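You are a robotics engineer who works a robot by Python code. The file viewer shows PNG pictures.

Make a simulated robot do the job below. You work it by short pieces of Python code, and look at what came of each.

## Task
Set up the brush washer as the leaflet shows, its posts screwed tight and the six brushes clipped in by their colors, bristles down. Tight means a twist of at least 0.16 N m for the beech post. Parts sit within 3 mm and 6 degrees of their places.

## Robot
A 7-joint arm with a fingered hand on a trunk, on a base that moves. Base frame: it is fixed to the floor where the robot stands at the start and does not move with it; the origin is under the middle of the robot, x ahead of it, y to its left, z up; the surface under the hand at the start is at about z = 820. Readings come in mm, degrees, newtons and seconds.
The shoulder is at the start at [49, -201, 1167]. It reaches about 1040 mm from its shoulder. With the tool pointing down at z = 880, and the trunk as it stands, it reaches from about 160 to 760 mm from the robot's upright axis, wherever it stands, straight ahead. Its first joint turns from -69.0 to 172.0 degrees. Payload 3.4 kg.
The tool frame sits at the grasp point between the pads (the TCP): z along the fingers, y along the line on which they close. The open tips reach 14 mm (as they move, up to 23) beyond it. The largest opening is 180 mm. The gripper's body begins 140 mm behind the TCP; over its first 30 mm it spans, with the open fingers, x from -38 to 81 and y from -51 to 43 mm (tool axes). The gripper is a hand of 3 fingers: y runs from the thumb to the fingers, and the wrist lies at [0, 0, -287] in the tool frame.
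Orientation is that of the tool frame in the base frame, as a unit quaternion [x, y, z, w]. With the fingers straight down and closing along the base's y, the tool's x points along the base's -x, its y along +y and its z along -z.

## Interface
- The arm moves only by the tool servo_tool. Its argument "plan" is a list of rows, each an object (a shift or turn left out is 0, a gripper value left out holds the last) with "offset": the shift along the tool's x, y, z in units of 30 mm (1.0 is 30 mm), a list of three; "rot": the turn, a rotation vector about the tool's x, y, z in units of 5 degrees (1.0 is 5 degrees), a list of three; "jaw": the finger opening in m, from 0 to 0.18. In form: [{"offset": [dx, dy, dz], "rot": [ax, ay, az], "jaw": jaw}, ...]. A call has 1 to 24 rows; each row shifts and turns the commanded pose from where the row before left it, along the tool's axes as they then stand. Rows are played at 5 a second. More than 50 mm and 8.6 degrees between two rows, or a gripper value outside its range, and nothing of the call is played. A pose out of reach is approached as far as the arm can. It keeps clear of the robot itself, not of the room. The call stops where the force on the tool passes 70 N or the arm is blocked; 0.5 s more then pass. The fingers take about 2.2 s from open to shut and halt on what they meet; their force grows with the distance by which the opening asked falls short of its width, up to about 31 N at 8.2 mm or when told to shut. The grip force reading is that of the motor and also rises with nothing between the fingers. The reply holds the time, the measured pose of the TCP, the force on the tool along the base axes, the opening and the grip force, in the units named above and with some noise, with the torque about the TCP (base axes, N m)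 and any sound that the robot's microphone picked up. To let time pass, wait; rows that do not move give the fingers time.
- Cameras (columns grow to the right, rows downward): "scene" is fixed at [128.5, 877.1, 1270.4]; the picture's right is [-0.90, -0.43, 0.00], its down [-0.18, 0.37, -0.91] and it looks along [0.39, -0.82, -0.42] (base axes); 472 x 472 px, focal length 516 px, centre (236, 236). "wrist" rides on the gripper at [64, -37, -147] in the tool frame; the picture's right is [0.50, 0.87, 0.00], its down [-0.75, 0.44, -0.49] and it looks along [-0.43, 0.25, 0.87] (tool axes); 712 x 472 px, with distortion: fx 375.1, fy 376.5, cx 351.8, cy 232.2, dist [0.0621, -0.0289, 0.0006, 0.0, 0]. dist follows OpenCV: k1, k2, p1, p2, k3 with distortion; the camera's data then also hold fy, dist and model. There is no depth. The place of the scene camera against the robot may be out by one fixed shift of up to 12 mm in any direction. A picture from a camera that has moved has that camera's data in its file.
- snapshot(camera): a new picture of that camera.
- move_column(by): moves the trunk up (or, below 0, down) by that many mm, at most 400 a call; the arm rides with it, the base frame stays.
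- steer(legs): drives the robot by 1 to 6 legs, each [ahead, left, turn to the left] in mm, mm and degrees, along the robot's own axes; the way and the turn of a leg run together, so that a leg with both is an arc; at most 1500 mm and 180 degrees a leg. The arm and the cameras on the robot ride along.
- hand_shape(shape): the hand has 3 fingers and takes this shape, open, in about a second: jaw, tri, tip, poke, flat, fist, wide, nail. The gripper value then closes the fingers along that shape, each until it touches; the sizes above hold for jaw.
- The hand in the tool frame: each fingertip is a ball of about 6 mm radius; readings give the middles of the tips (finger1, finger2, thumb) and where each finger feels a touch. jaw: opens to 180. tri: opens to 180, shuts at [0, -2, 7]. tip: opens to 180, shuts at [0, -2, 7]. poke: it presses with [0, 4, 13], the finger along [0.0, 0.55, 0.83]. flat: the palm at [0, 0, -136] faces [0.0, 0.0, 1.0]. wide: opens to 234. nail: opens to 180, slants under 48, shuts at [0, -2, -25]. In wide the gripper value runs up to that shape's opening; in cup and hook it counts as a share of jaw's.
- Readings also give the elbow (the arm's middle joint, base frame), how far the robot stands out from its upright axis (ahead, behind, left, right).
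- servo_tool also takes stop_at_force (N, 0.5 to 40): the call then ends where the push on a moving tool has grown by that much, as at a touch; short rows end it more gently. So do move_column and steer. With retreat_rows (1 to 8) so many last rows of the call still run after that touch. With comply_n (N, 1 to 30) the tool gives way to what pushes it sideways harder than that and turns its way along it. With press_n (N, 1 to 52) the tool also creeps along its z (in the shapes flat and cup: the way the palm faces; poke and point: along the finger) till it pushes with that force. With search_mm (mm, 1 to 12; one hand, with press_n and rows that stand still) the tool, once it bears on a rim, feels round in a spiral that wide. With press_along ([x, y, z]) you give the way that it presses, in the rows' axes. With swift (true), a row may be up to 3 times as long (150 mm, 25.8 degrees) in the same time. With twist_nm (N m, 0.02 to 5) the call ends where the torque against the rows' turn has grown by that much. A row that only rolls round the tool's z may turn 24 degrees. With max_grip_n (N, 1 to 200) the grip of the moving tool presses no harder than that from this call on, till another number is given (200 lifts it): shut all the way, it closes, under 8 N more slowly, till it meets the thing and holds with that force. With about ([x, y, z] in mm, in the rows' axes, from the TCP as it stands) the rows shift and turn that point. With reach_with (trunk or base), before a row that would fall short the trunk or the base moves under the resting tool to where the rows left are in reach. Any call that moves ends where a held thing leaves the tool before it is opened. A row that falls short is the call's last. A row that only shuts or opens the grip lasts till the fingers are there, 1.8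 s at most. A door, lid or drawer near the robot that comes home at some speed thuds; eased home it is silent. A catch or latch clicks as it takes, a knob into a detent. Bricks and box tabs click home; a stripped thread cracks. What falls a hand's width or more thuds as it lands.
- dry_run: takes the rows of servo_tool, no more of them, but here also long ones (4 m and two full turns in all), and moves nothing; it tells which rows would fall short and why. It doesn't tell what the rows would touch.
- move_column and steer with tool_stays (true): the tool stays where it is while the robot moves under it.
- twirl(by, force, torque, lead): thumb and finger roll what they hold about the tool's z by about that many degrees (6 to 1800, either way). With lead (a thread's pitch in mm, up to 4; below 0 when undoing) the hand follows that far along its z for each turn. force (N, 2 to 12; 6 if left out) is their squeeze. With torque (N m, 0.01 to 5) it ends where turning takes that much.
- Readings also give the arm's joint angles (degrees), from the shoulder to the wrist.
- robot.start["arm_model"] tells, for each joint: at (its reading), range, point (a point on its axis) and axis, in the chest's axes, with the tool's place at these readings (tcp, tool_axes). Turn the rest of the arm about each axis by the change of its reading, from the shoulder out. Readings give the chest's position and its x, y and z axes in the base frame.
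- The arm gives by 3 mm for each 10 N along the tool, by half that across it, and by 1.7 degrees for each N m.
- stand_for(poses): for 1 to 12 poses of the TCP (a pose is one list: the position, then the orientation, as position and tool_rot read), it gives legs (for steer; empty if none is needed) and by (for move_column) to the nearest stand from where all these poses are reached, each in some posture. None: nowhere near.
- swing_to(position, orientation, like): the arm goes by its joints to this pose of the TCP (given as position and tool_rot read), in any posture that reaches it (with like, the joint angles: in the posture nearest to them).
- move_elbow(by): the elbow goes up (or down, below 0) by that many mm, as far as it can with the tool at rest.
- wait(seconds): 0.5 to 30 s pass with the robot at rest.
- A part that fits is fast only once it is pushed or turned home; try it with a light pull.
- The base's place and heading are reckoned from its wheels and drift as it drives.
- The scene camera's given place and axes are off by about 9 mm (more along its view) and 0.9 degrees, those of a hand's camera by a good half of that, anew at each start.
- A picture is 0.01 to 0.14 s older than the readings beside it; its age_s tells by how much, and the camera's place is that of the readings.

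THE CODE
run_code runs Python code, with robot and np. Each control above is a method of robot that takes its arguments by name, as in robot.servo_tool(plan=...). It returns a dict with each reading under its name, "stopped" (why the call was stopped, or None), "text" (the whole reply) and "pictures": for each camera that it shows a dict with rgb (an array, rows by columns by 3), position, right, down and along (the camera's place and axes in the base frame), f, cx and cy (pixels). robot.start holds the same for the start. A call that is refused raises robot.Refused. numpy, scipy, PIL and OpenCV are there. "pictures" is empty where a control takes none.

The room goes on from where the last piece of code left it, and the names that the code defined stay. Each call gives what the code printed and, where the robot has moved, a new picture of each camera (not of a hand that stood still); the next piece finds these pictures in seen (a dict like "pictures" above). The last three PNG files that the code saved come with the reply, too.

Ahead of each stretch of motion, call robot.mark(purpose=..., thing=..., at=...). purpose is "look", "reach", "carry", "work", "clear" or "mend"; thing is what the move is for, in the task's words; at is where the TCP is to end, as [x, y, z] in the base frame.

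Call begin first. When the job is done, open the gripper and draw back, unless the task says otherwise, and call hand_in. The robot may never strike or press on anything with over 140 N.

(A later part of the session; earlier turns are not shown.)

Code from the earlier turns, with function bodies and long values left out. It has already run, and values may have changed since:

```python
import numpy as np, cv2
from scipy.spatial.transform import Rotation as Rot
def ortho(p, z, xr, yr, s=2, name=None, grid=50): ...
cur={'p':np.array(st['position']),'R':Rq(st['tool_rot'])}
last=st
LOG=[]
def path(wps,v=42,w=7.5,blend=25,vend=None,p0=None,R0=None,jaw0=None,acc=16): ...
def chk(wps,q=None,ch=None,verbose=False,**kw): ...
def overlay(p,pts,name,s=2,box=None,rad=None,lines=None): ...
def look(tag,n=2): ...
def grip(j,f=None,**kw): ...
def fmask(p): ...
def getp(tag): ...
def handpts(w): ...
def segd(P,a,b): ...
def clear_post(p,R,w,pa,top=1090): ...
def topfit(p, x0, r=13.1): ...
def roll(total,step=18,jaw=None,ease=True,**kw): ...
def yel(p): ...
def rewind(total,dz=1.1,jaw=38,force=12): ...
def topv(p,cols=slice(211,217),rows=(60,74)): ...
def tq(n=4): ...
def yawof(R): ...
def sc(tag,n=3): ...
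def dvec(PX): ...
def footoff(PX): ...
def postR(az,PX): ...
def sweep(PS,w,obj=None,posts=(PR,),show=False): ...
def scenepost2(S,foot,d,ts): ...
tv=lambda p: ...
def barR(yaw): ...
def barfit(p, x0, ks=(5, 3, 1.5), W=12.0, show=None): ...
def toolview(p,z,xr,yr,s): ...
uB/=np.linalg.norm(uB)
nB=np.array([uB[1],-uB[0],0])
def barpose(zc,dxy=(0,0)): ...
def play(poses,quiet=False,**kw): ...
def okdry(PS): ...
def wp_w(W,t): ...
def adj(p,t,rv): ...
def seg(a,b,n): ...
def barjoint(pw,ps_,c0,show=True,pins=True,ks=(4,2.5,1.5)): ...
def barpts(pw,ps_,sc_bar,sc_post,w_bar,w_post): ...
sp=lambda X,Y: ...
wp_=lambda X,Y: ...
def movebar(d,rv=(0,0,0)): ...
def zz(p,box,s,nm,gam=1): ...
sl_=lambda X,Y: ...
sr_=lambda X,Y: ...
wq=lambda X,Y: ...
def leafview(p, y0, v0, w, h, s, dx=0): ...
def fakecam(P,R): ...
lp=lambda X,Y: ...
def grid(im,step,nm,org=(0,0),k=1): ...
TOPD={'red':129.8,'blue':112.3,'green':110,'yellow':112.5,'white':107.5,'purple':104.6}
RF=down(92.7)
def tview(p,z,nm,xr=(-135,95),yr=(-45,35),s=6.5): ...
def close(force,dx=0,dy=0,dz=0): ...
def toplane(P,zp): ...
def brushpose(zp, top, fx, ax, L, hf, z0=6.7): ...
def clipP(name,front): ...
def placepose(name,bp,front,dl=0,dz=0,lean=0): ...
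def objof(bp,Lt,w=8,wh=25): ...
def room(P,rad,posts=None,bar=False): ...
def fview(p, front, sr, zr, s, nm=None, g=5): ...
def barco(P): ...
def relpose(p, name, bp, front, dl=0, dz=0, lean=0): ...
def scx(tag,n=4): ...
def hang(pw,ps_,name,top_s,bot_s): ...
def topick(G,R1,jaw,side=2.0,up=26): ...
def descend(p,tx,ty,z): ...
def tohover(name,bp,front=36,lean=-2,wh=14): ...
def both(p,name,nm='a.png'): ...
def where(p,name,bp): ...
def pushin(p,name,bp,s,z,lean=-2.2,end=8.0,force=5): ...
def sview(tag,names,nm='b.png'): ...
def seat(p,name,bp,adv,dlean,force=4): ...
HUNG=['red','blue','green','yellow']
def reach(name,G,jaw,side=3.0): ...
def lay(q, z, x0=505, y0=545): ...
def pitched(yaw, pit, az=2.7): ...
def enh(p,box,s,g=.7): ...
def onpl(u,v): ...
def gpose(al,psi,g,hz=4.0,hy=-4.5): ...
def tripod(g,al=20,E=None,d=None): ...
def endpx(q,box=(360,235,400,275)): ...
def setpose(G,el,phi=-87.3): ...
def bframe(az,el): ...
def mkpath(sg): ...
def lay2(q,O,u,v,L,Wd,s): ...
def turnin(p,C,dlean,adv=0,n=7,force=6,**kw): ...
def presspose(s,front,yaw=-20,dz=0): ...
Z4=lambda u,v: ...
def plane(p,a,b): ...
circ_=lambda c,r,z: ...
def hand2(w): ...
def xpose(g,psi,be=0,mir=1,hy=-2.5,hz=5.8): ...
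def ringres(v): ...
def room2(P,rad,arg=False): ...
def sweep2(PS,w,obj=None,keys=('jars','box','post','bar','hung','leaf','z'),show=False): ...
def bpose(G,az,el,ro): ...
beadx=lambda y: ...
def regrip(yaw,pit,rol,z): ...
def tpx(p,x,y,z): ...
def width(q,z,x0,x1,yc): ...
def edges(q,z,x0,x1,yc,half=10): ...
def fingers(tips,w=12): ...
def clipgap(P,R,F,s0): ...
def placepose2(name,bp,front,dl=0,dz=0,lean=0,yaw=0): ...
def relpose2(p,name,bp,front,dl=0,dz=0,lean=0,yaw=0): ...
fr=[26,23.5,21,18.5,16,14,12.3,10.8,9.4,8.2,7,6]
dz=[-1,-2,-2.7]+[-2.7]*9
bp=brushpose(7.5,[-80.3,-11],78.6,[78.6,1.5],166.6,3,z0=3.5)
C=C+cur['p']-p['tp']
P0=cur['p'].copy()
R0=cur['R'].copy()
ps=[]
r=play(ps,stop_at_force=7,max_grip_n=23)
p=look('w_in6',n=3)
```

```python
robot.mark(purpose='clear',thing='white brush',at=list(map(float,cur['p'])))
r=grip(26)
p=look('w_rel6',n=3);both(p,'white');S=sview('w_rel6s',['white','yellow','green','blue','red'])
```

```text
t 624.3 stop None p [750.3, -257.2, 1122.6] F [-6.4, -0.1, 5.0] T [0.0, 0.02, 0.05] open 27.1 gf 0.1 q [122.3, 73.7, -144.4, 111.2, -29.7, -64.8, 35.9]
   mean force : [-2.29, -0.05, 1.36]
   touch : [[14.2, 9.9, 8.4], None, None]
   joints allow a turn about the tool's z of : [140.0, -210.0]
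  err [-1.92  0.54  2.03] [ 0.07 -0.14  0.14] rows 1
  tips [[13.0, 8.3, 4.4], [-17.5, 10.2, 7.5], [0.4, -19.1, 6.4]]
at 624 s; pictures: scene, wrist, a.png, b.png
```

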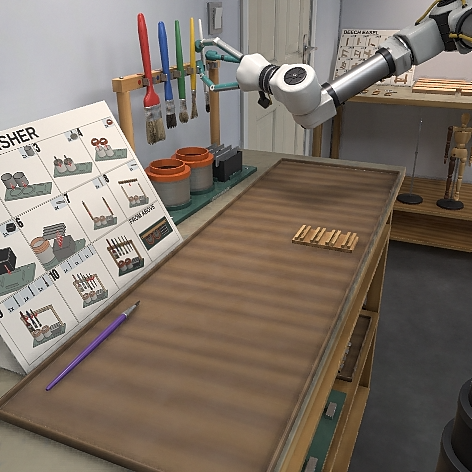

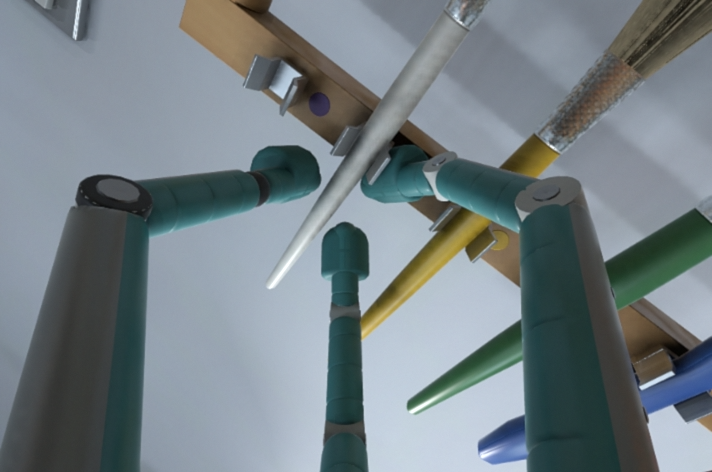

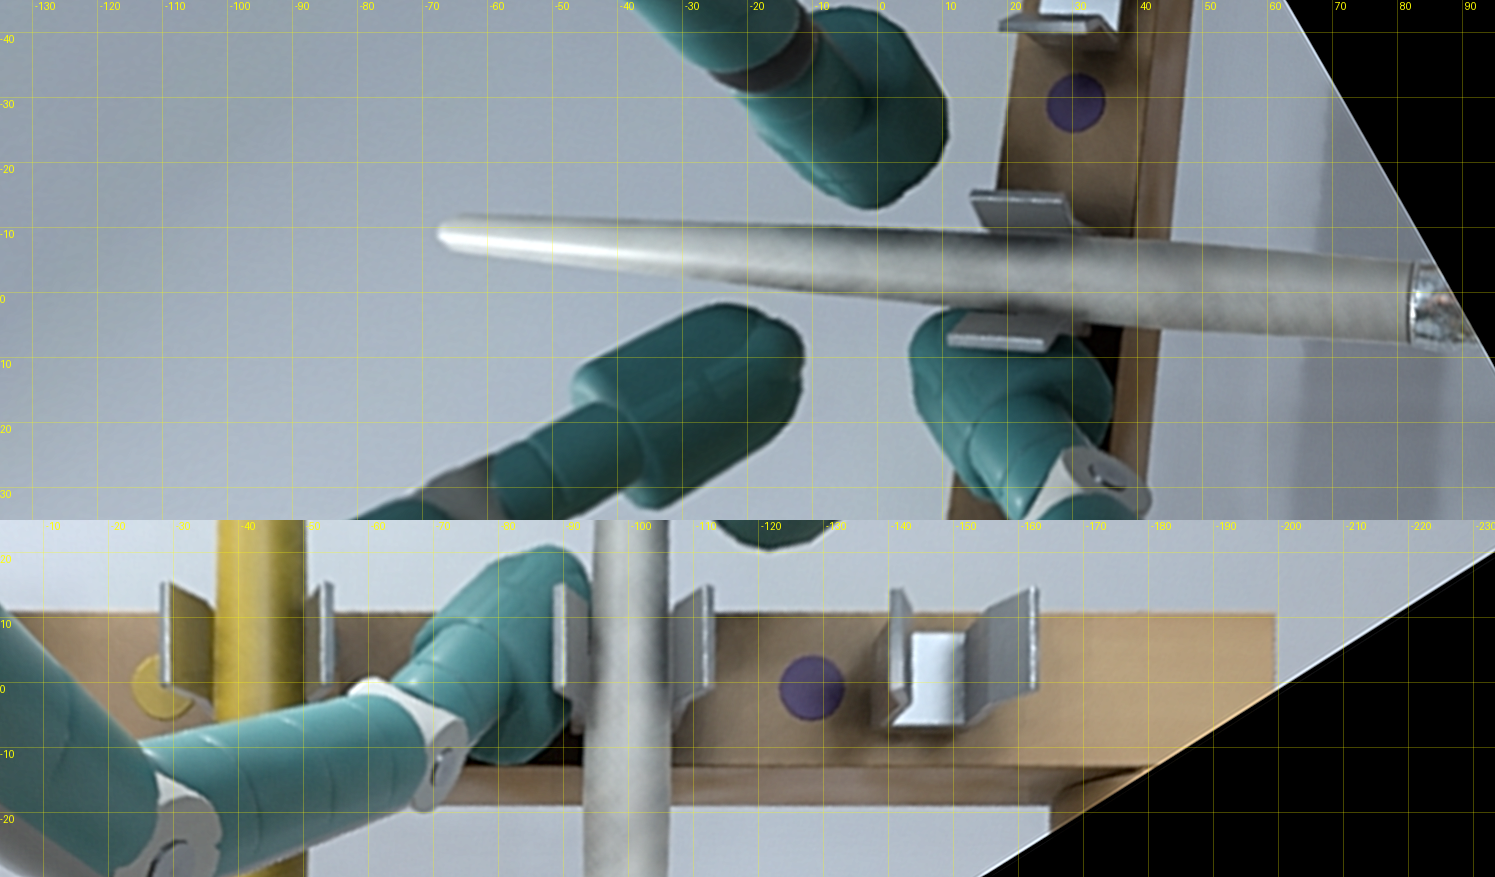

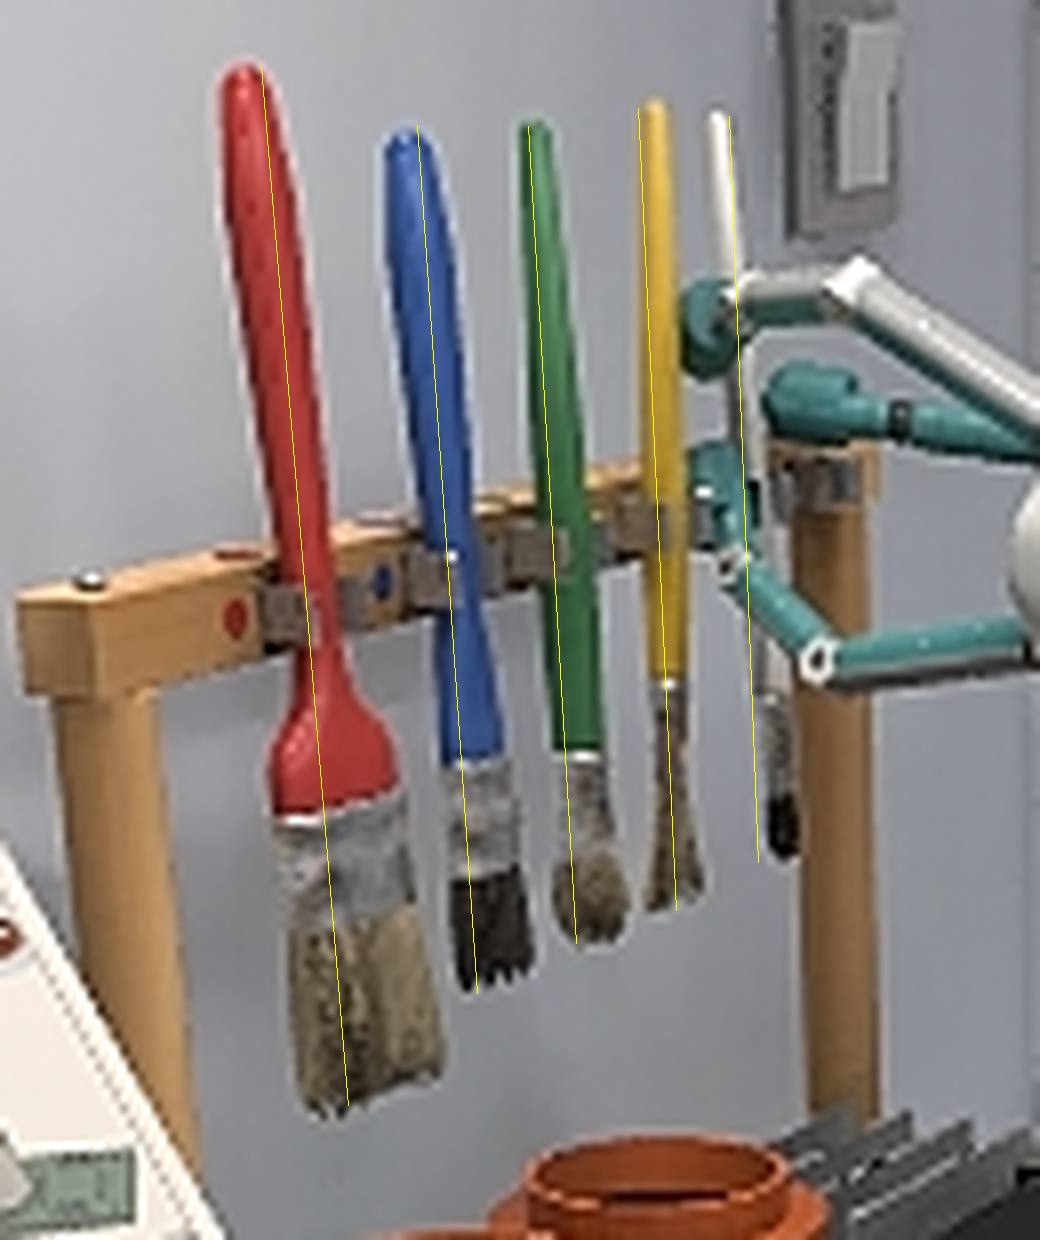

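```python
HUNG.append('white')
for i,r in enumerate(LOG):
    if r['time_s']>420 and r['position'][2]<875: print(i,r['time_s'],r['position'],r['force'],r['opening'],r['gripper_force'],r['fingertips'],r.get('touch'))
ortho(S,830,(470,640),(280,680),s=3.5,name='a.png',grid=20)
```

```text
167 421.7 [468.1, 209.8, 853.4] [0.2, 0.8, 0.8] 41.4 0.0 [[24.7, 14.5, 6.5], [-23.3, 14.3, 7.2], [0.4, -27.0, 8.2]] None
168 423.1 [468.2, 209.5, 838.9] [0.5, 0.1, 1.5] 41.4 0.0 [[24.7, 14.5, 6.5], [-23.3, 14.3, 7.2], [0.4, -27.0, 8.2]] [None, [-24.1, 13.7, 15.6], [0.7, -29.4, 15.3]]
169 425.1 [468.1, 208.4, 841.6] [-1.6, 0.8, 0.1] 17.1 4.1 [[16.0, 8.3, 7.1], [-6.9, 6.6, 8.8], [-0.3, -20.6, 7.8]] [None, [-7.9, 1.1, 10.1], [-0.1, -14.7, 7.8]]
170 425.6 [468.3, 208.2, 841.3] [-0.6, 0.0, 0.2] 16.7 17.0 [[7.8, 6.4, 4.1], [0.2, 6.6, 6.5], [-0.2, -15.9, 5.7]] [[6.6, 3.5, 5.1], [0.9, 4.2, 6.1], [0.0, -12.7, 5.7]]
177 444.9 [434.7, 457.3, 865.5] [0.0, 0.8, 0.5] 39.9 0.1 [[23.1, 13.3, 7.0], [-21.6, 12.5, 8.3], [-0.1, -25.9, 7.2]] None
178 446.7 [435.5, 452.9, 840.1] [0.3, 0.3, 0.2] 39.9 0.0 [[23.1, 13.3, 7.0], [-21.6, 12.5, 8.3], [-0.1, -25.9, 7.2]] None
179 448.5 [435.6, 452.9, 840.1] [-0.3, 1.0, -0.2] 14.6 17.3 [[5.2, 4.2, 5.6], [-3.0, 4.5, 7.1], [0.3, -19.1, 7.1]] [[3.2, 2.2, 6.5], [-2.7, 1.7, 7.4], [-0.3, -16.0, 7.4]]
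184 465.1 [480.1, 451.5, 865.4] [-0.5, 0.6, 0.0] 34.0 0.1 [[19.7, 12.1, 6.8], [-19.5, 11.0, 7.0], [-0.2, -24.2, 7.8]] None
185 466.9 [479.4, 455.8, 840.8] [0.8, 0.6, -0.1] 34.0 0.0 [[19.7, 12.1, 6.8], [-19.5, 11.0, 7.0], [-0.2, -24.2, 7.8]] None
186 468.5 [479.2, 455.8, 840.9] [-0.1, -0.5, 0.3] 13.5 8.6 [[6.3, 4.9, 9.6], [-13.5, 5.5, 7.7], [0.1, -20.2, 7.4]] [[6.0, 0.5, 10.5], None, [-0.5, -14.1, 8.1]]
187 469.1 [479.4, 455.8, 840.6] [-0.4, 1.0, -0.2] 14.7 17.1 [[1.8, 4.9, 5.9], [-5.9, 4.3, 4.7], [0.2, -16.2, 6.2]] [[-0.2, 2.6, 6.1], [-4.4, 3.1, 5.1], [0.5, -12.0, 6.9]]
193 487.3 [537.9, 204.2, 866.1] [-0.4, -0.1, -0.4] 40.4 0.1 [[23.1, 13.3, 7.9], [-21.9, 13.4, 6.7], [-0.4, -27.4, 6.7]] None
194 489.0 [539.1, 202.7, 840.6] [-0.4, 0.8, 0.1] 40.4 0.0 [[23.1, 13.3, 7.9], [-21.9, 13.4, 6.7], [-0.4, -27.4, 6.7]] None
195 491.0 [538.9, 202.7, 840.5] [1.1, -0.6, -0.4] 11.6 17.0 [[3.1, 5.1, 6.5], [-5.3, 4.3, 4.7], [0.3, -13.9, 6.2]] [[0.5, 3.5, 6.7], [-3.9, 3.2, 6.4], [0.5, -10.2, 7.1]]
200 508.6 [519.2, 442.5, 865.0] [0.2, -1.2, 0.1] 26.8 0.0 [[17.6, 10.4, 6.8], [-17.1, 9.7, 7.2], [-0.3, -20.1, 6.9]] None
201 510.8 [514.7, 448.0, 840.6] [0.2, 0.6, 0.7] 26.8 0.1 [[17.6, 10.4, 6.8], [-17.1, 9.7, 7.2], [-0.3, -20.1, 6.9]] None
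202 512.5 [514.7, 448.1, 841.0] [-0.6, 0.8, 1.9] 10.3 17.3 [[6.9, 5.0, 5.0], [-2.8, 3.9, 6.1], [-0.5, -11.9, 6.2]] [None, [-1.2, 3.1, 6.6], [-0.3, -8.7, 6.5]]
213 546.3 [519.4, -23.2, 843.4] [-0.3, 0.9, -0.4] 6.0 5.3 [[8.6, 4.1, 7.3], [-8.4, 4.8, 7.0], [-0.4, -5.1, 6.4]] [[4.7, 4.2, 7.0], [-3.3, 4.4, 5.8], [0.2, -0.4, 8.1]]
214 549.2 [520.4, -24.6, 864.8] [0.0, -0.4, 0.6] 25.9 0.2 [[17.3, 9.6, 6.9], [-15.9, 8.9, 7.4], [0.3, -19.2, 6.3]] None
215 552.7 [515.2, -75.8, 862.7] [-0.3, 0.5, -0.1] 25.9 0.0 [[17.3, 9.6, 6.9], [-15.9, 8.9, 7.4], [0.3, -19.2, 6.3]] None
216 554.2 [514.3, -77.0, 843.8] [-0.2, -0.3, -0.7] 25.9 0.0 [[17.3, 9.6, 6.9], [-15.9, 8.9, 7.4], [0.3, -19.2, 6.3]] None
217 555.3 [515.7, -75.7, 838.7] [0.3, -0.2, 3.7] 26.4 0.0 [[16.3, 10.0, 7.3], [-15.9, 8.9, 7.4], [0.3, -19.2, 6.3]] [[16.0, 9.5, 13.6], [-15.3, 10.6, 14.0], None]
218 557.1 [515.0, -75.7, 838.2] [0.1, -0.5, 2.3] 13.5 7.7 [[5.6, 5.1, 5.5], [-6.0, 4.8, 5.2], [-0.2, -12.7, 6.3]] [[3.7, 1.4, 5.4], [-4.2, 1.8, 6.2], [0.1, -10.0, 7.6]]
219 558.5 [514.7, -75.5, 862.7] [0.2, -0.2, 0.1] 12.9 8.2 [[2.7, 4.7, 5.7], [-4.8, 4.9, 4.6], [-0.1, -12.8, 5.4]] [None, None, [0.6, -8.1, 6.8]]
220 560.5 [515.0, -75.6, 862.6] [-0.7, -0.3, -0.4] 12.9 8.2 [[2.7, 4.7, 5.7], [-4.8, 4.9, 4.6], [-0.1, -12.8, 5.4]] [None, None, [0.1, -7.8, 6.8]]
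235 599.5 [517.7, -331.7, 845.5] [0.4, 1.2, 0.6] 0.0 9.6 [[4.8, 3.2, 6.7], [-3.4, 1.1, 7.9], [0.2, -3.8, 6.0]] None
236 602.4 [518.8, -282.4, 858.6] [0.3, 0.5, -0.4] 23.2 0.0 [[16.1, 8.5, 7.0], [-16.7, 8.8, 7.4], [-0.1, -19.4, 8.2]] None
237 604.6 [521.3, -390.9, 863.7] [-0.2, 0.3, 0.5] 23.2 0.1 [[16.1, 8.5, 7.0], [-16.7, 8.8, 7.4], [-0.1, -19.4, 8.2]] None
238 606.2 [522.0, -392.5, 840.9] [-0.5, -0.4, -1.3] 23.2 0.0 [[16.1, 8.5, 7.0], [-16.7, 8.8, 7.4], [-0.1, -19.4, 8.2]] None
239 607.7 [520.4, -392.9, 839.3] [0.0, 0.6, 1.0] 11.4 16.5 [[3.0, 5.8, 5.6], [-6.2, 4.8, 4.6], [-0.1, -12.9, 7.2]] [[0.4, 2.9, 6.1], [-3.9, 3.2, 6.0], [-0.5, -9.1, 6.7]]
240 608.9 [520.0, -392.2, 864.2] [0.3, -0.1, 0.4] 11.8 17.0 [[2.9, 5.5, 6.9], [-6.5, 4.2, 5.2], [-0.4, -11.9, 6.0]] [[0.4, 2.6, 6.9], [-3.5, 3.4, 5.7], [0.3, -9.2, 6.0]]
241 610.9 [519.6, -391.9, 864.5] [-0.5, 0.7, 0.1] 11.8 16.6 [[2.3, 4.3, 5.9], [-4.6, 3.1, 6.0], [0.3, -13.9, 6.2]] [[0.9, 1.2, 5.7], [-3.6, 1.0, 5.4], [-0.2, -9.6, 5.6]]
at 624 s; pictures: a.png
```

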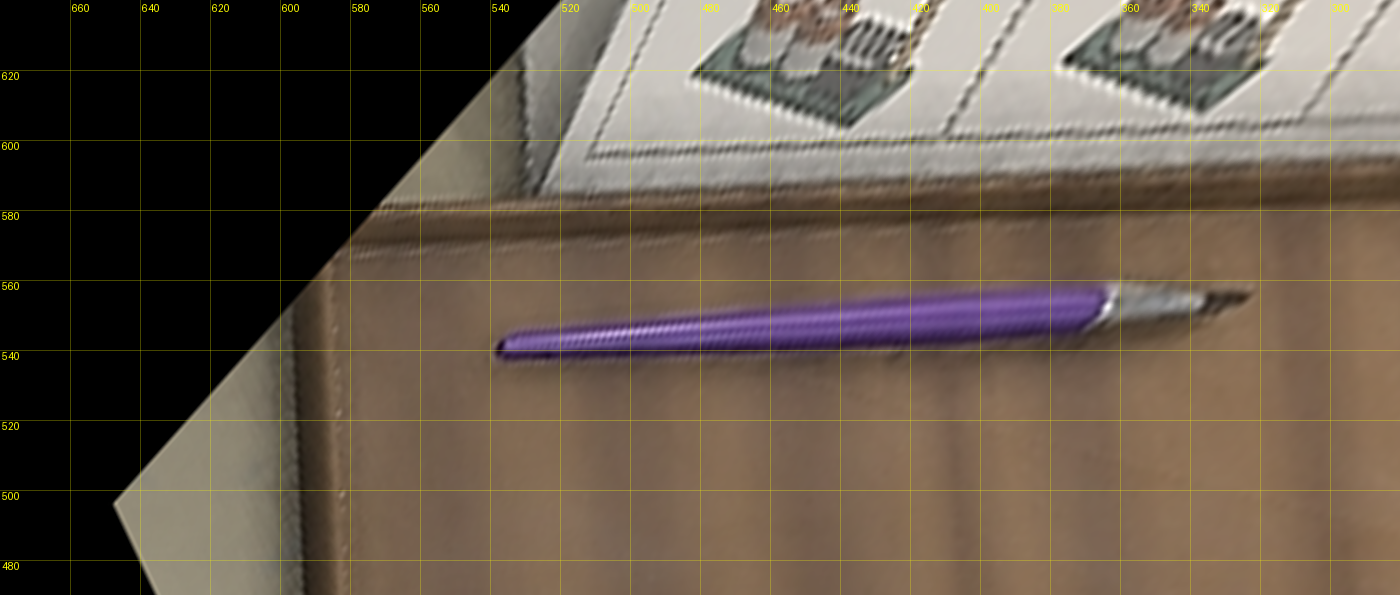

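```python
G=np.array([544.5,448,839.5]);P0=cur['p'].copy();R0=cur['R'].copy()
wps=topick(G,RF,26,side=8);wps=[(x[0],x[1]) for x in wps]
wps[0]=(P0-nB*11+uB*3.5+[0,0,5],R0);wps[1]=(P0-nB*44+uB*8+[0,0,8],R0)
Ps=P0-nB*3.5+uB*1.5+[0,0,3]
PS=[(Ps,R0,None)]+path(wps,v=46,w=7.8,blend=14,acc=11,vend=6,p0=Ps,R0=R0)
print(len(PS),[barco(x[0]).round().tolist() for x in PS[:5]]);sweep(PS[3:],26);sweep([(G,RF)],26);print(okdry(PS));chk(wps)
Ff=fingers(last['fingertips'],26)
for x in PS[:4]: print(clipgap(x[0],x[1],Ff,-98.5))
```

```text
25 [[-92.0, 15.0, 24.0], [-90.0, 25.0, 26.0], [-86.0, 45.0, 28.0], [-64.0, 57.0, 30.0], [-21.0, 59.0, 32.0]]
{'leaf': 34, 'wall': 150, 'jars': 133, 'post': 65, 'z': 852, 'bar': 15, 'hung': 18}
{'leaf': 19, 'wall': 227, 'jars': 392, 'post': 380, 'z': 826, 'bar': 374, 'hung': 413}
True
chk worst 0.0 margin 7.7 end q [ 96.96  -8.96 -95.36  77.2   93.06 -84.95 -94.35]
{'bar': (np.float64(0.2), 0), 'jawL': (np.float64(-5.1), 1), 'jawR': (np.float64(7.3), 17), 'yclip': (np.float64(6.1), 5), 'ybrush': (np.float64(11.2), 10)}
{'bar': (np.float64(10.4), 0), 'jawL': (np.float64(-2.8), 1), 'jawR': (np.float64(11.6), 17), 'yclip': (np.float64(8.2), 2), 'ybrush': (np.float64(12.5), 10)}
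{'bar': (np.float64(30.8), 1), 'jawL': (np.float64(13.8), 1), 'jawR': (np.float64(23.2), 0), 'yclip': (np.float64(17.5), 1), 'ybrush': (np.float64(23.6), 9)}
{'bar': (np.float64(42.9), 0), 'jawL': (np.float64(36.5), 16), 'jawR': (np.float64(40.6), 16), 'yclip': (np.float64(23.4), 1), 'ybrush': (np.float64(27.0), 8)}
at 624 s; pictures: scene, wrist
```

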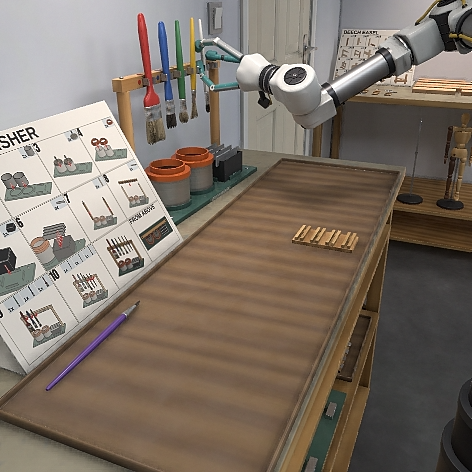

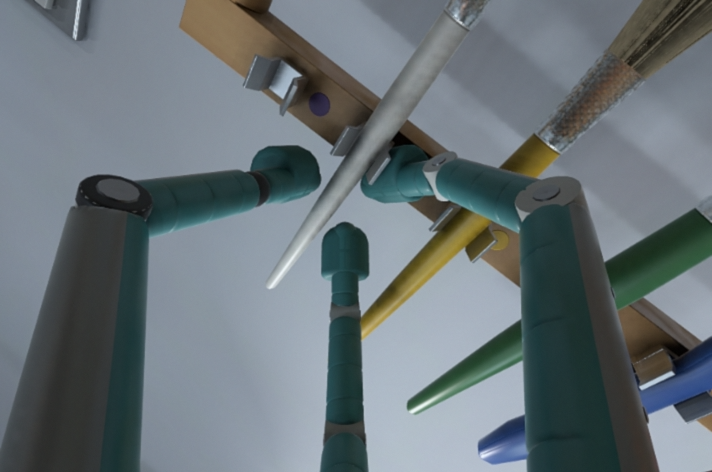

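```python
robot.mark(purpose='clear',thing='white brush',at=list(map(float,PS[2][0])))
robot.mark(purpose='reach',thing='purple brush',at=list(map(float,G)))
r=play(PS)
p=look('p_hov',n=3);print(p['tp'],yawof(p['Rt']))
zt=p['tp'][2]-831
tview(p,zt,'a.png',xr=(-170,110),yr=(-50,45),s=5.3);print(zt)
S=sview('p_hovs',['white','yellow'])
for y in(500,520,540,560): chk([(np.array([541,y,845.]),RF)])
```

```text
t 630.9 stop None p [545.1, 450.5, 865.1] F [-0.6, -0.2, 0.5] T [0.02, -0.03, -0.02] open 26.4 gf 0.0 q [105.8, -11.8, -108.5, 76.8, 106.0, -72.9, -96.0]
   joints allow a turn about the tool's z of : [280.0, -70.0]
  err [ 0.6  2.5 -0.4] [-0.08 -0.08  0.14] rows 25
[545.54 449.68 865.25] 92.81370163109403
34.2546211757176
chk worst 0.0 margin 5.5 end q [ 94.18 -17.52 -98.73  65.84  93.36 -81.78 -97.14]
chk worst 0.0 margin 1.5 end q [ 93.24 -21.49 -98.01  59.72  92.9  -82.68 -99.17]
chk worst 21.8 margin 0.0 end q [ 85.67 -23.   -87.5   54.81  79.92 -90.03 -99.28]
chk worst 55.9 margin 0.0 end q [ 92.42 -23.   -98.29  52.53  92.98 -83.04 -96.36]
at 631 s; pictures: scene, wrist, a.png, b.png
```

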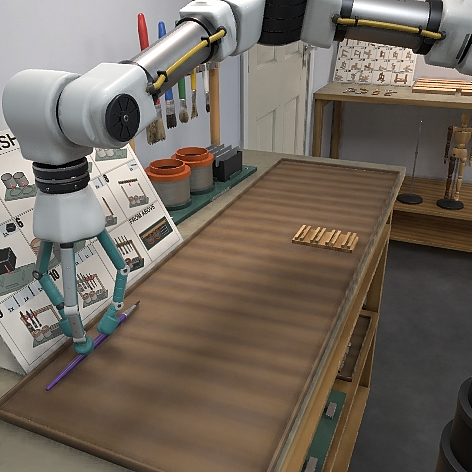

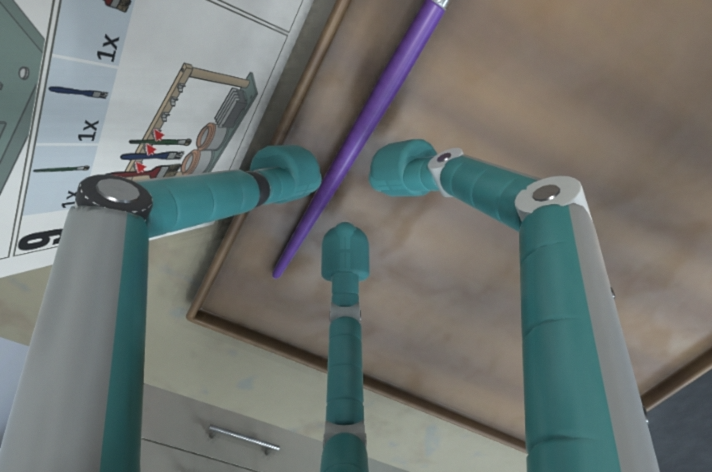

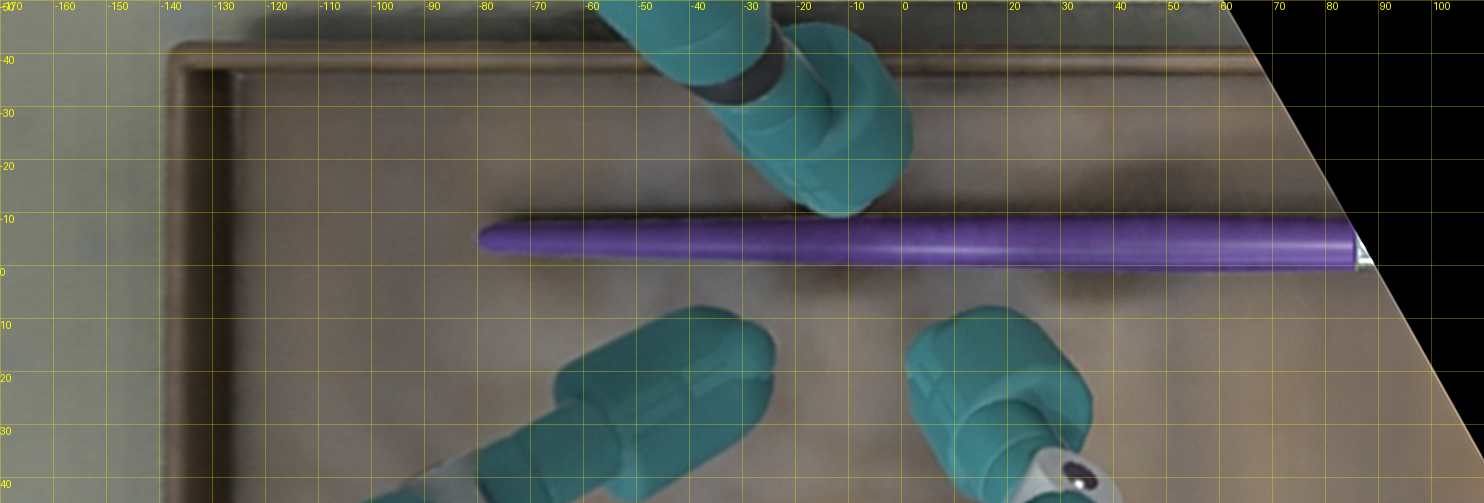

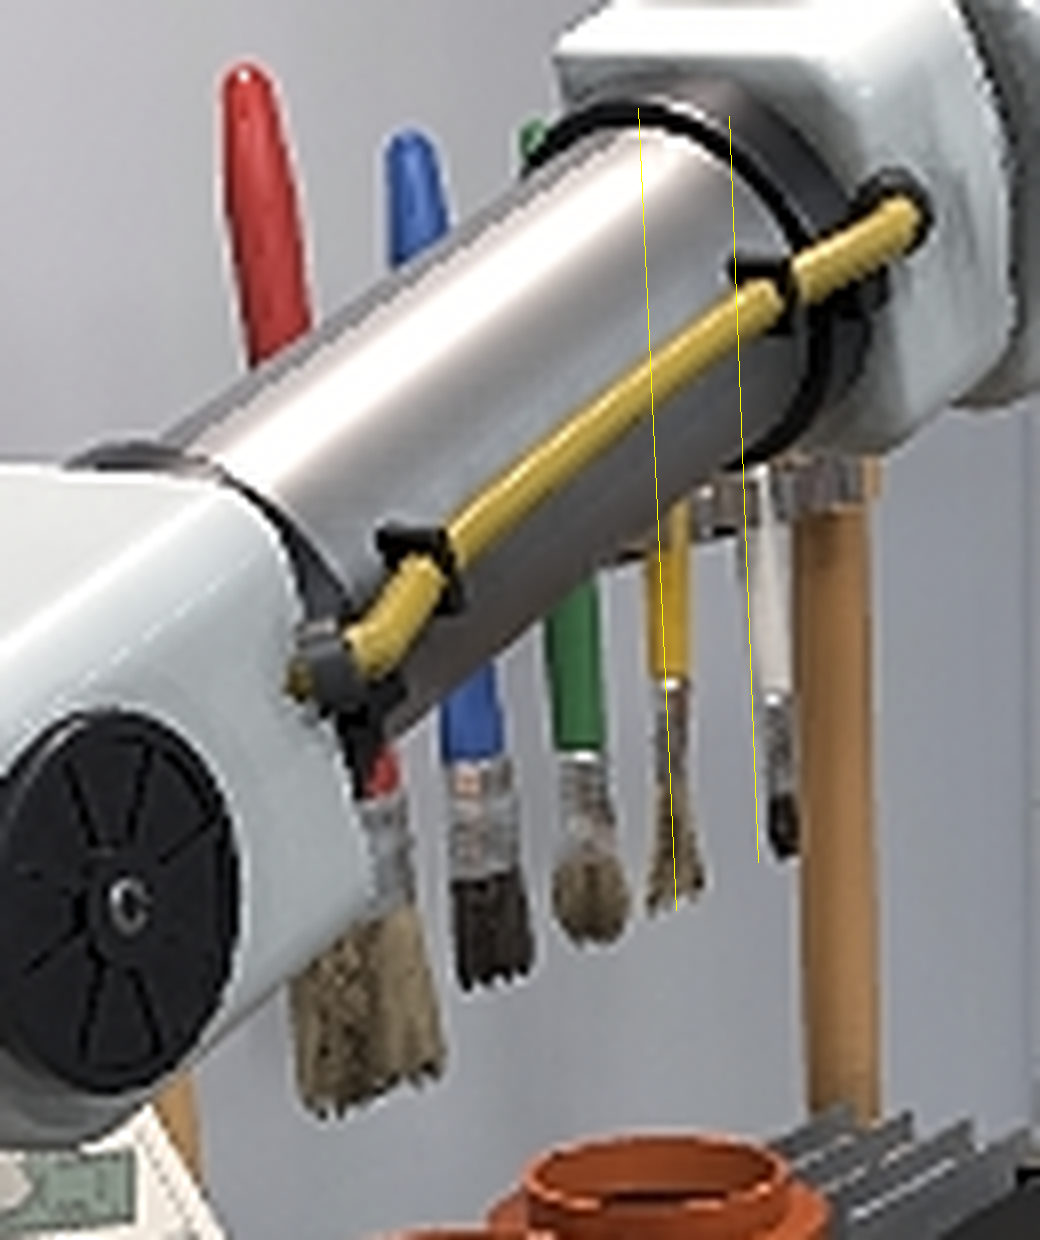

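```python
Pb=np.array([542,511,843.]);Rb=Rot.from_rotvec(RF[:,1]*-2.4,degrees=True).as_matrix()@RF;print('x axis',Rb[:,0],'z axis',Rb[:,2])
print(okdry([(Pb,Rb),(Pb-[0,0,5],Rb)]))
robot.mark(purpose='reach',thing='purple brush',at=[545.6,445.7,839.])
r=descend(p,4.0,-0.1,839.2)
p=look('p_dn',n=2);tview(p,p['tp'][2]-831,'a.png');print(p['tp'])
```

```text
x axis [ 0.05 -1.   -0.04] z axis [-0.    0.04 -1.  ]
True
t 632.5 stop None p [544.3, 444.8, 839.7] F [-0.2, -0.4, 2.5] T [-0.03, 0.03, 0.03] open 26.5 gf 0.0 q [103.5, -11.4, -109.9, 77.4, 103.8, -71.2, -95.5]
   touch : [[16.4, 9.6, 14.9], None, None]
   joints allow a turn about the tool's z of : [280.0, -70.0]
  err [-0.5   0.79  0.25] [-0.08 -0.08  0.14] rows 7
[544.79 444.55 839.97]
at 633 s; pictures: scene, wrist, a.png
```

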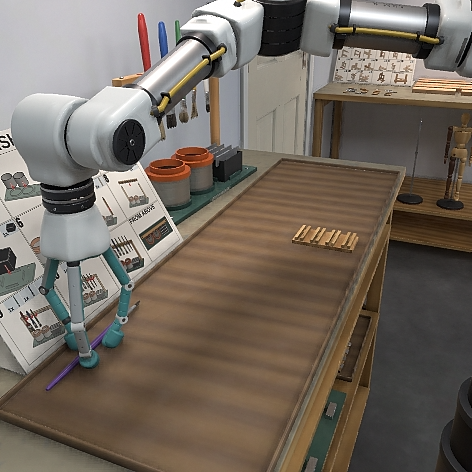

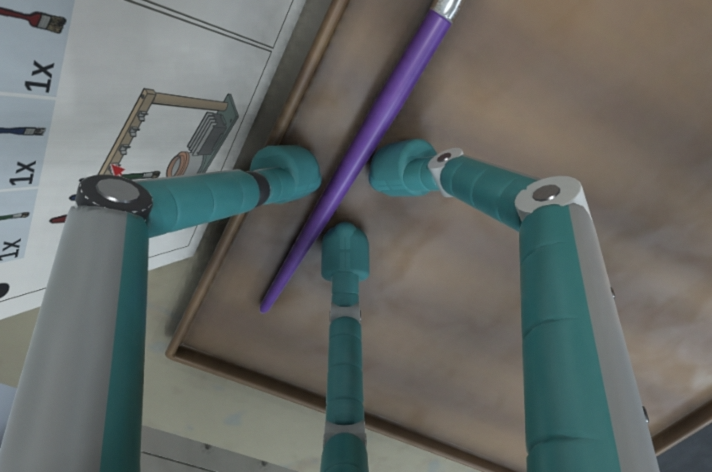

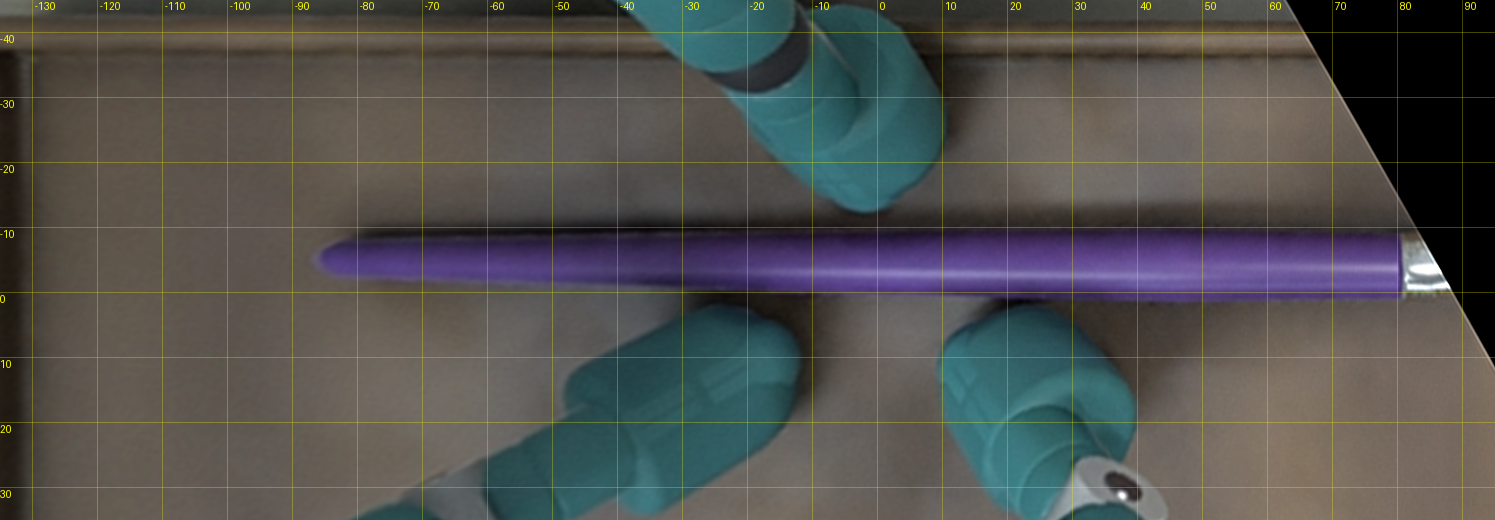

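```python
P0=cur['p'].copy();R0=cur['R'].copy()
r=play([(P0,R0,0),(P0,R0),(P0,R0),(P0,R0)],max_grip_n=8,press_n=4);print(r['fingertips'])
p=look('p_gr',n=2);tview(p,7.5,'a.png');print(p['tp'],cur['p'])
```

```text
t 634.3 stop None p [545.5, 444.9, 840.0] F [-0.4, 1.3, 2.5] T [0.04, 0.02, -0.02] open 11.1 gf 8.3 q [103.3, -11.4, -109.8, 77.2, 103.8, -71.2, -95.6]
   mean force : [-0.5, 0.73, 4.66]
   touch : [[5.6, 1.9, 7.1], [-2.6, 2.1, 7.5], [-0.1, -8.2, 8.8]]
   joints allow a turn about the tool's z of : [280.0, -70.0]
  err [0. 0. 0.] [0. 0. 0.] rows 4
[[7.3, 5.1, 5.6], [-4.8, 4.7, 6.2], [-0.1, -12.1, 7.1]]
[545.28 445.2  838.91] [545.5 444.9 840. ]
at 634 s; pictures: scene, wrist, a.png
```

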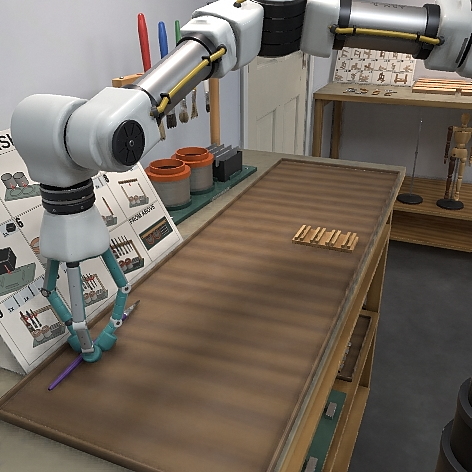

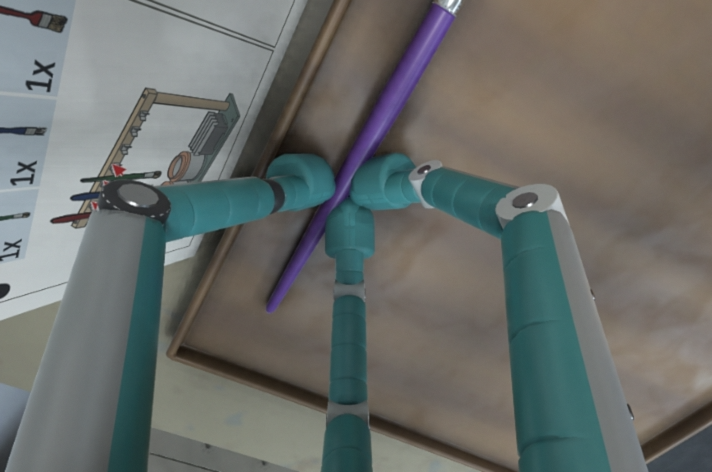

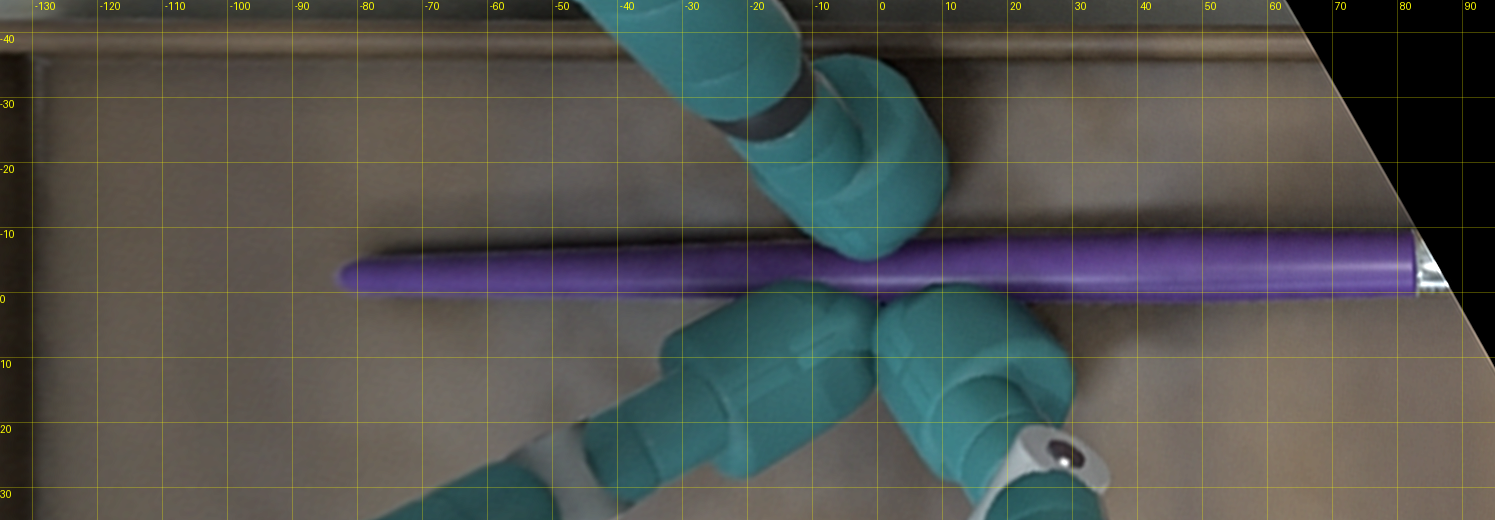

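```python
P0=cur['p'].copy();R0=cur['R'].copy();Rb=Rot.from_rotvec(R0[:,1]*-2.4,degrees=True).as_matrix()@R0
Pb=np.array([541.5,511.5,843.6])
wps=[(P0+[0,2,13],R0),(np.r_[Pb[0],Pb[1]-3,855.],Rb),(Pb,Rb)]
PS=path(wps,v=16,w=5,blend=6,acc=5,vend=3);print(len(PS),[x[0].round(1).tolist() for x in PS]);sweep(PS,12);assert okdry(PS)
robot.mark(purpose='carry',thing='purple brush',at=list(map(float,Pb)))
r=play(PS);print(r['fingertips'])
p=look('p_bead',n=2);tview(p,7.5,'a.png');print(p['tp'],cur['p']);S=scx('p_beads');overlay(S,[],'b.png',s=7,box=(0,310,150,440))
```

```text
9 [[545.5, 445.5, 844.2], [545.4, 448.1, 851.2], [544.7, 459.2, 853.4], [543.8, 472.8, 853.8], [542.9, 486.3, 854.3], [542.1, 499.9, 854.7], [541.5, 508.6, 852.0], [541.5, 510.9, 846.1], [541.5, 511.5, 843.6]]
{'leaf': 26, 'wall': 229, 'jars': 390, 'post': 377, 'z': 830, 'bar': 370, 'hung': 410}
t 635.7 stop stopped in row 5: the held thing left the tool; the commanded pose is now the measured one p [544.1, 454.7, 850.4] F [0.5, -0.4, -0.2] T [0.0, 0.01, 0.05] open 0.2 gf 0.1 q [103.3, -12.4, -108.0, 75.5, 103.8, -73.1, -95.9]
   joints allow a turn about the tool's z of : [280.0, -70.0]
   stopped in row 5 : the held thing left the tool; the commanded pose is now the measured one
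STOPPED stopped in row 5: the held thing left the tool; the commanded pose is now the measured one
[[7.1, 3.7, 6.7], [-4.0, 2.2, 8.0], [0.4, -8.9, 6.9]]
[544.57 454.71 850.64] [544.1 454.7 850.4]
at 636 s; pictures: scene, wrist, a.png, b.png
```

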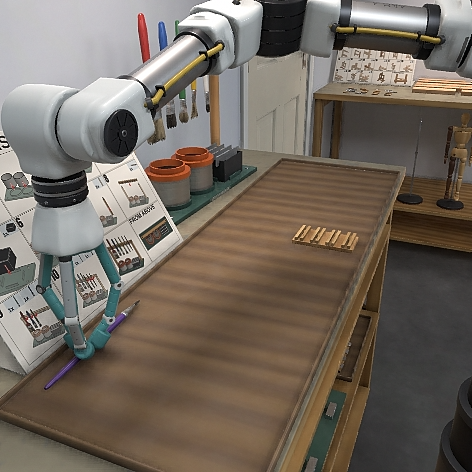

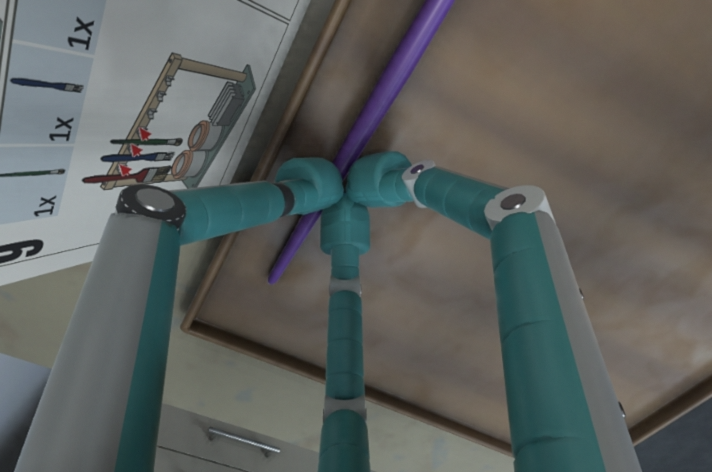

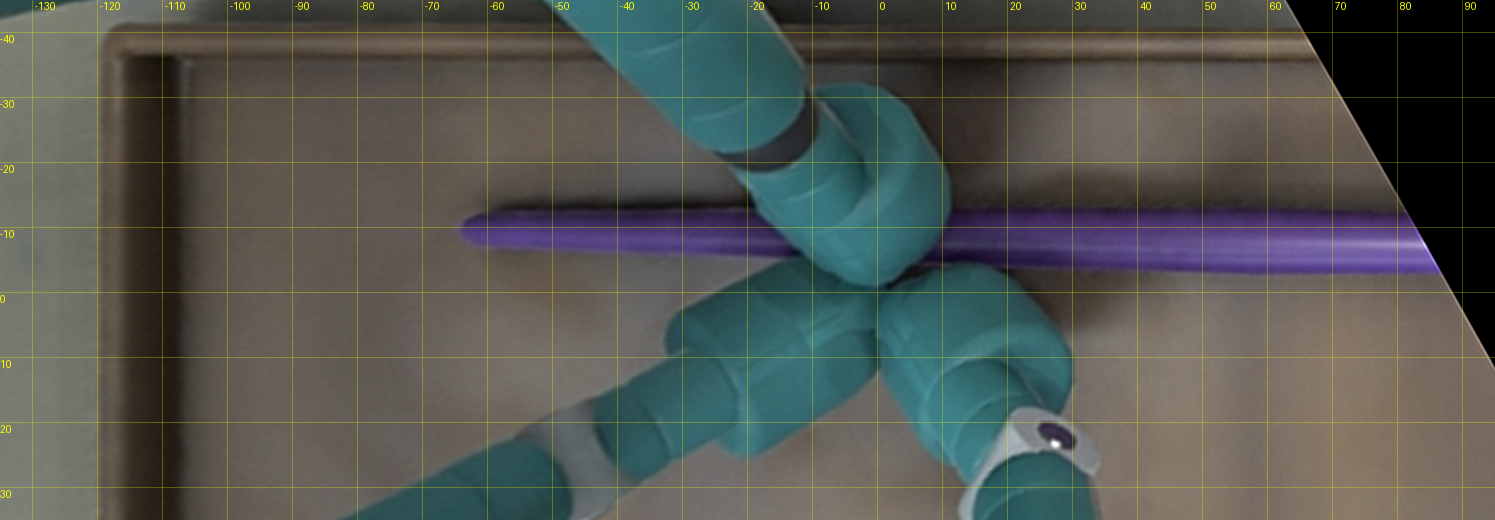

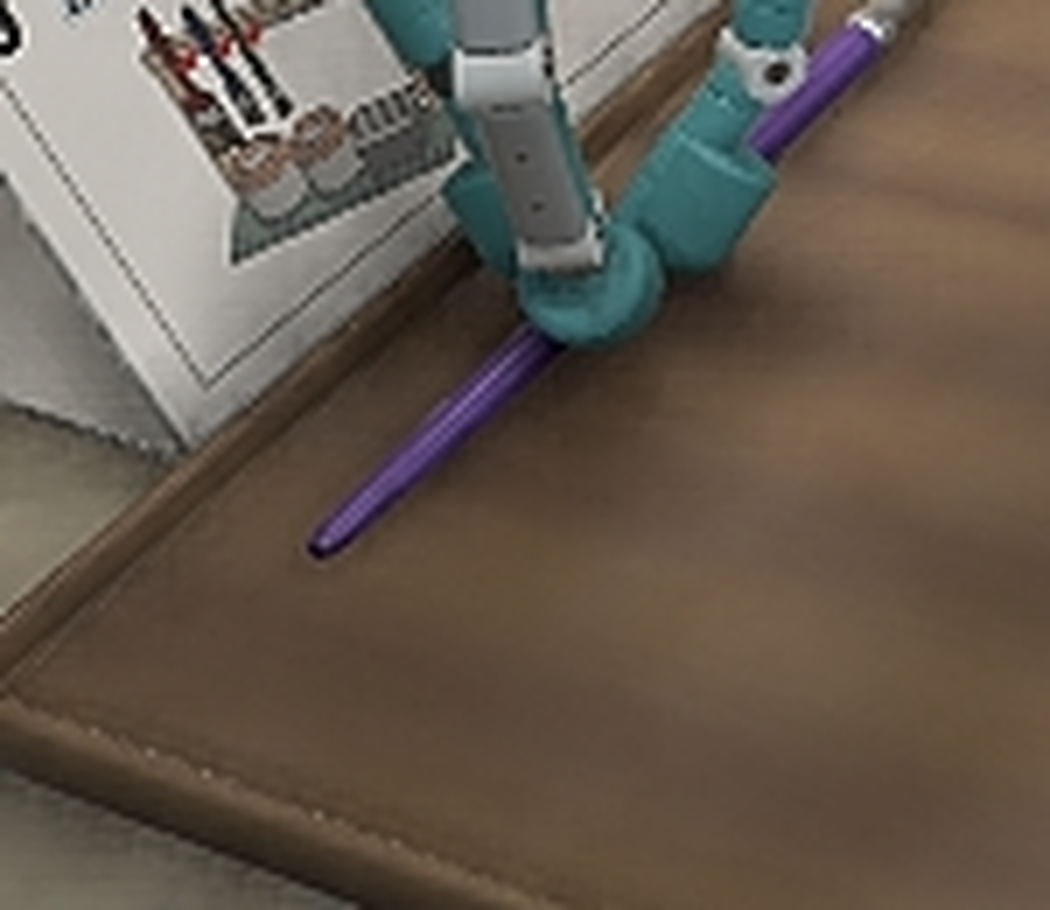

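```python
zt=p['tp'][2]-831;tview(p,zt,'a.png');print(zt,yawof(p['Rt']),p['Rt'][:,2])
q=getp('p_dn')[0];im=tview(q,q['tp'][2]-831,None).astype(float);pm=(im[...,2]-im[...,1])>25
for x in range(-80,80,10):
    c=pm[:,int((x+135)*6.5)+8:int((x+135)*6.5)+20].mean(1);ys=np.where(c>.5)[0]
    print('k',x+1.5+86.3,'width %.1f'%((ys.max()-ys.min()+1)/6.5),end='; ')
```

```text
19.638643527829004 92.76094314647446 [-0.  0. -1.]
k 7.799999999999997 width 4.0; k 17.799999999999997 width 5.5; k 27.799999999999997 width 5.8; k 37.8 width 6.3; k 47.8 width 6.5; k 57.8 width 6.3; k 67.8 width 7.7; k 77.8 width 8.3; k 87.8 width 8.8; k 97.8 width 9.2; k 107.8 width 9.4; k 117.8 width 9.7; k 127.8 width 10.2; k 137.8 width 10.0; k 147.8 width 9.7; k 157.8 width 9.4;
at 636 s; pictures: a.png
```

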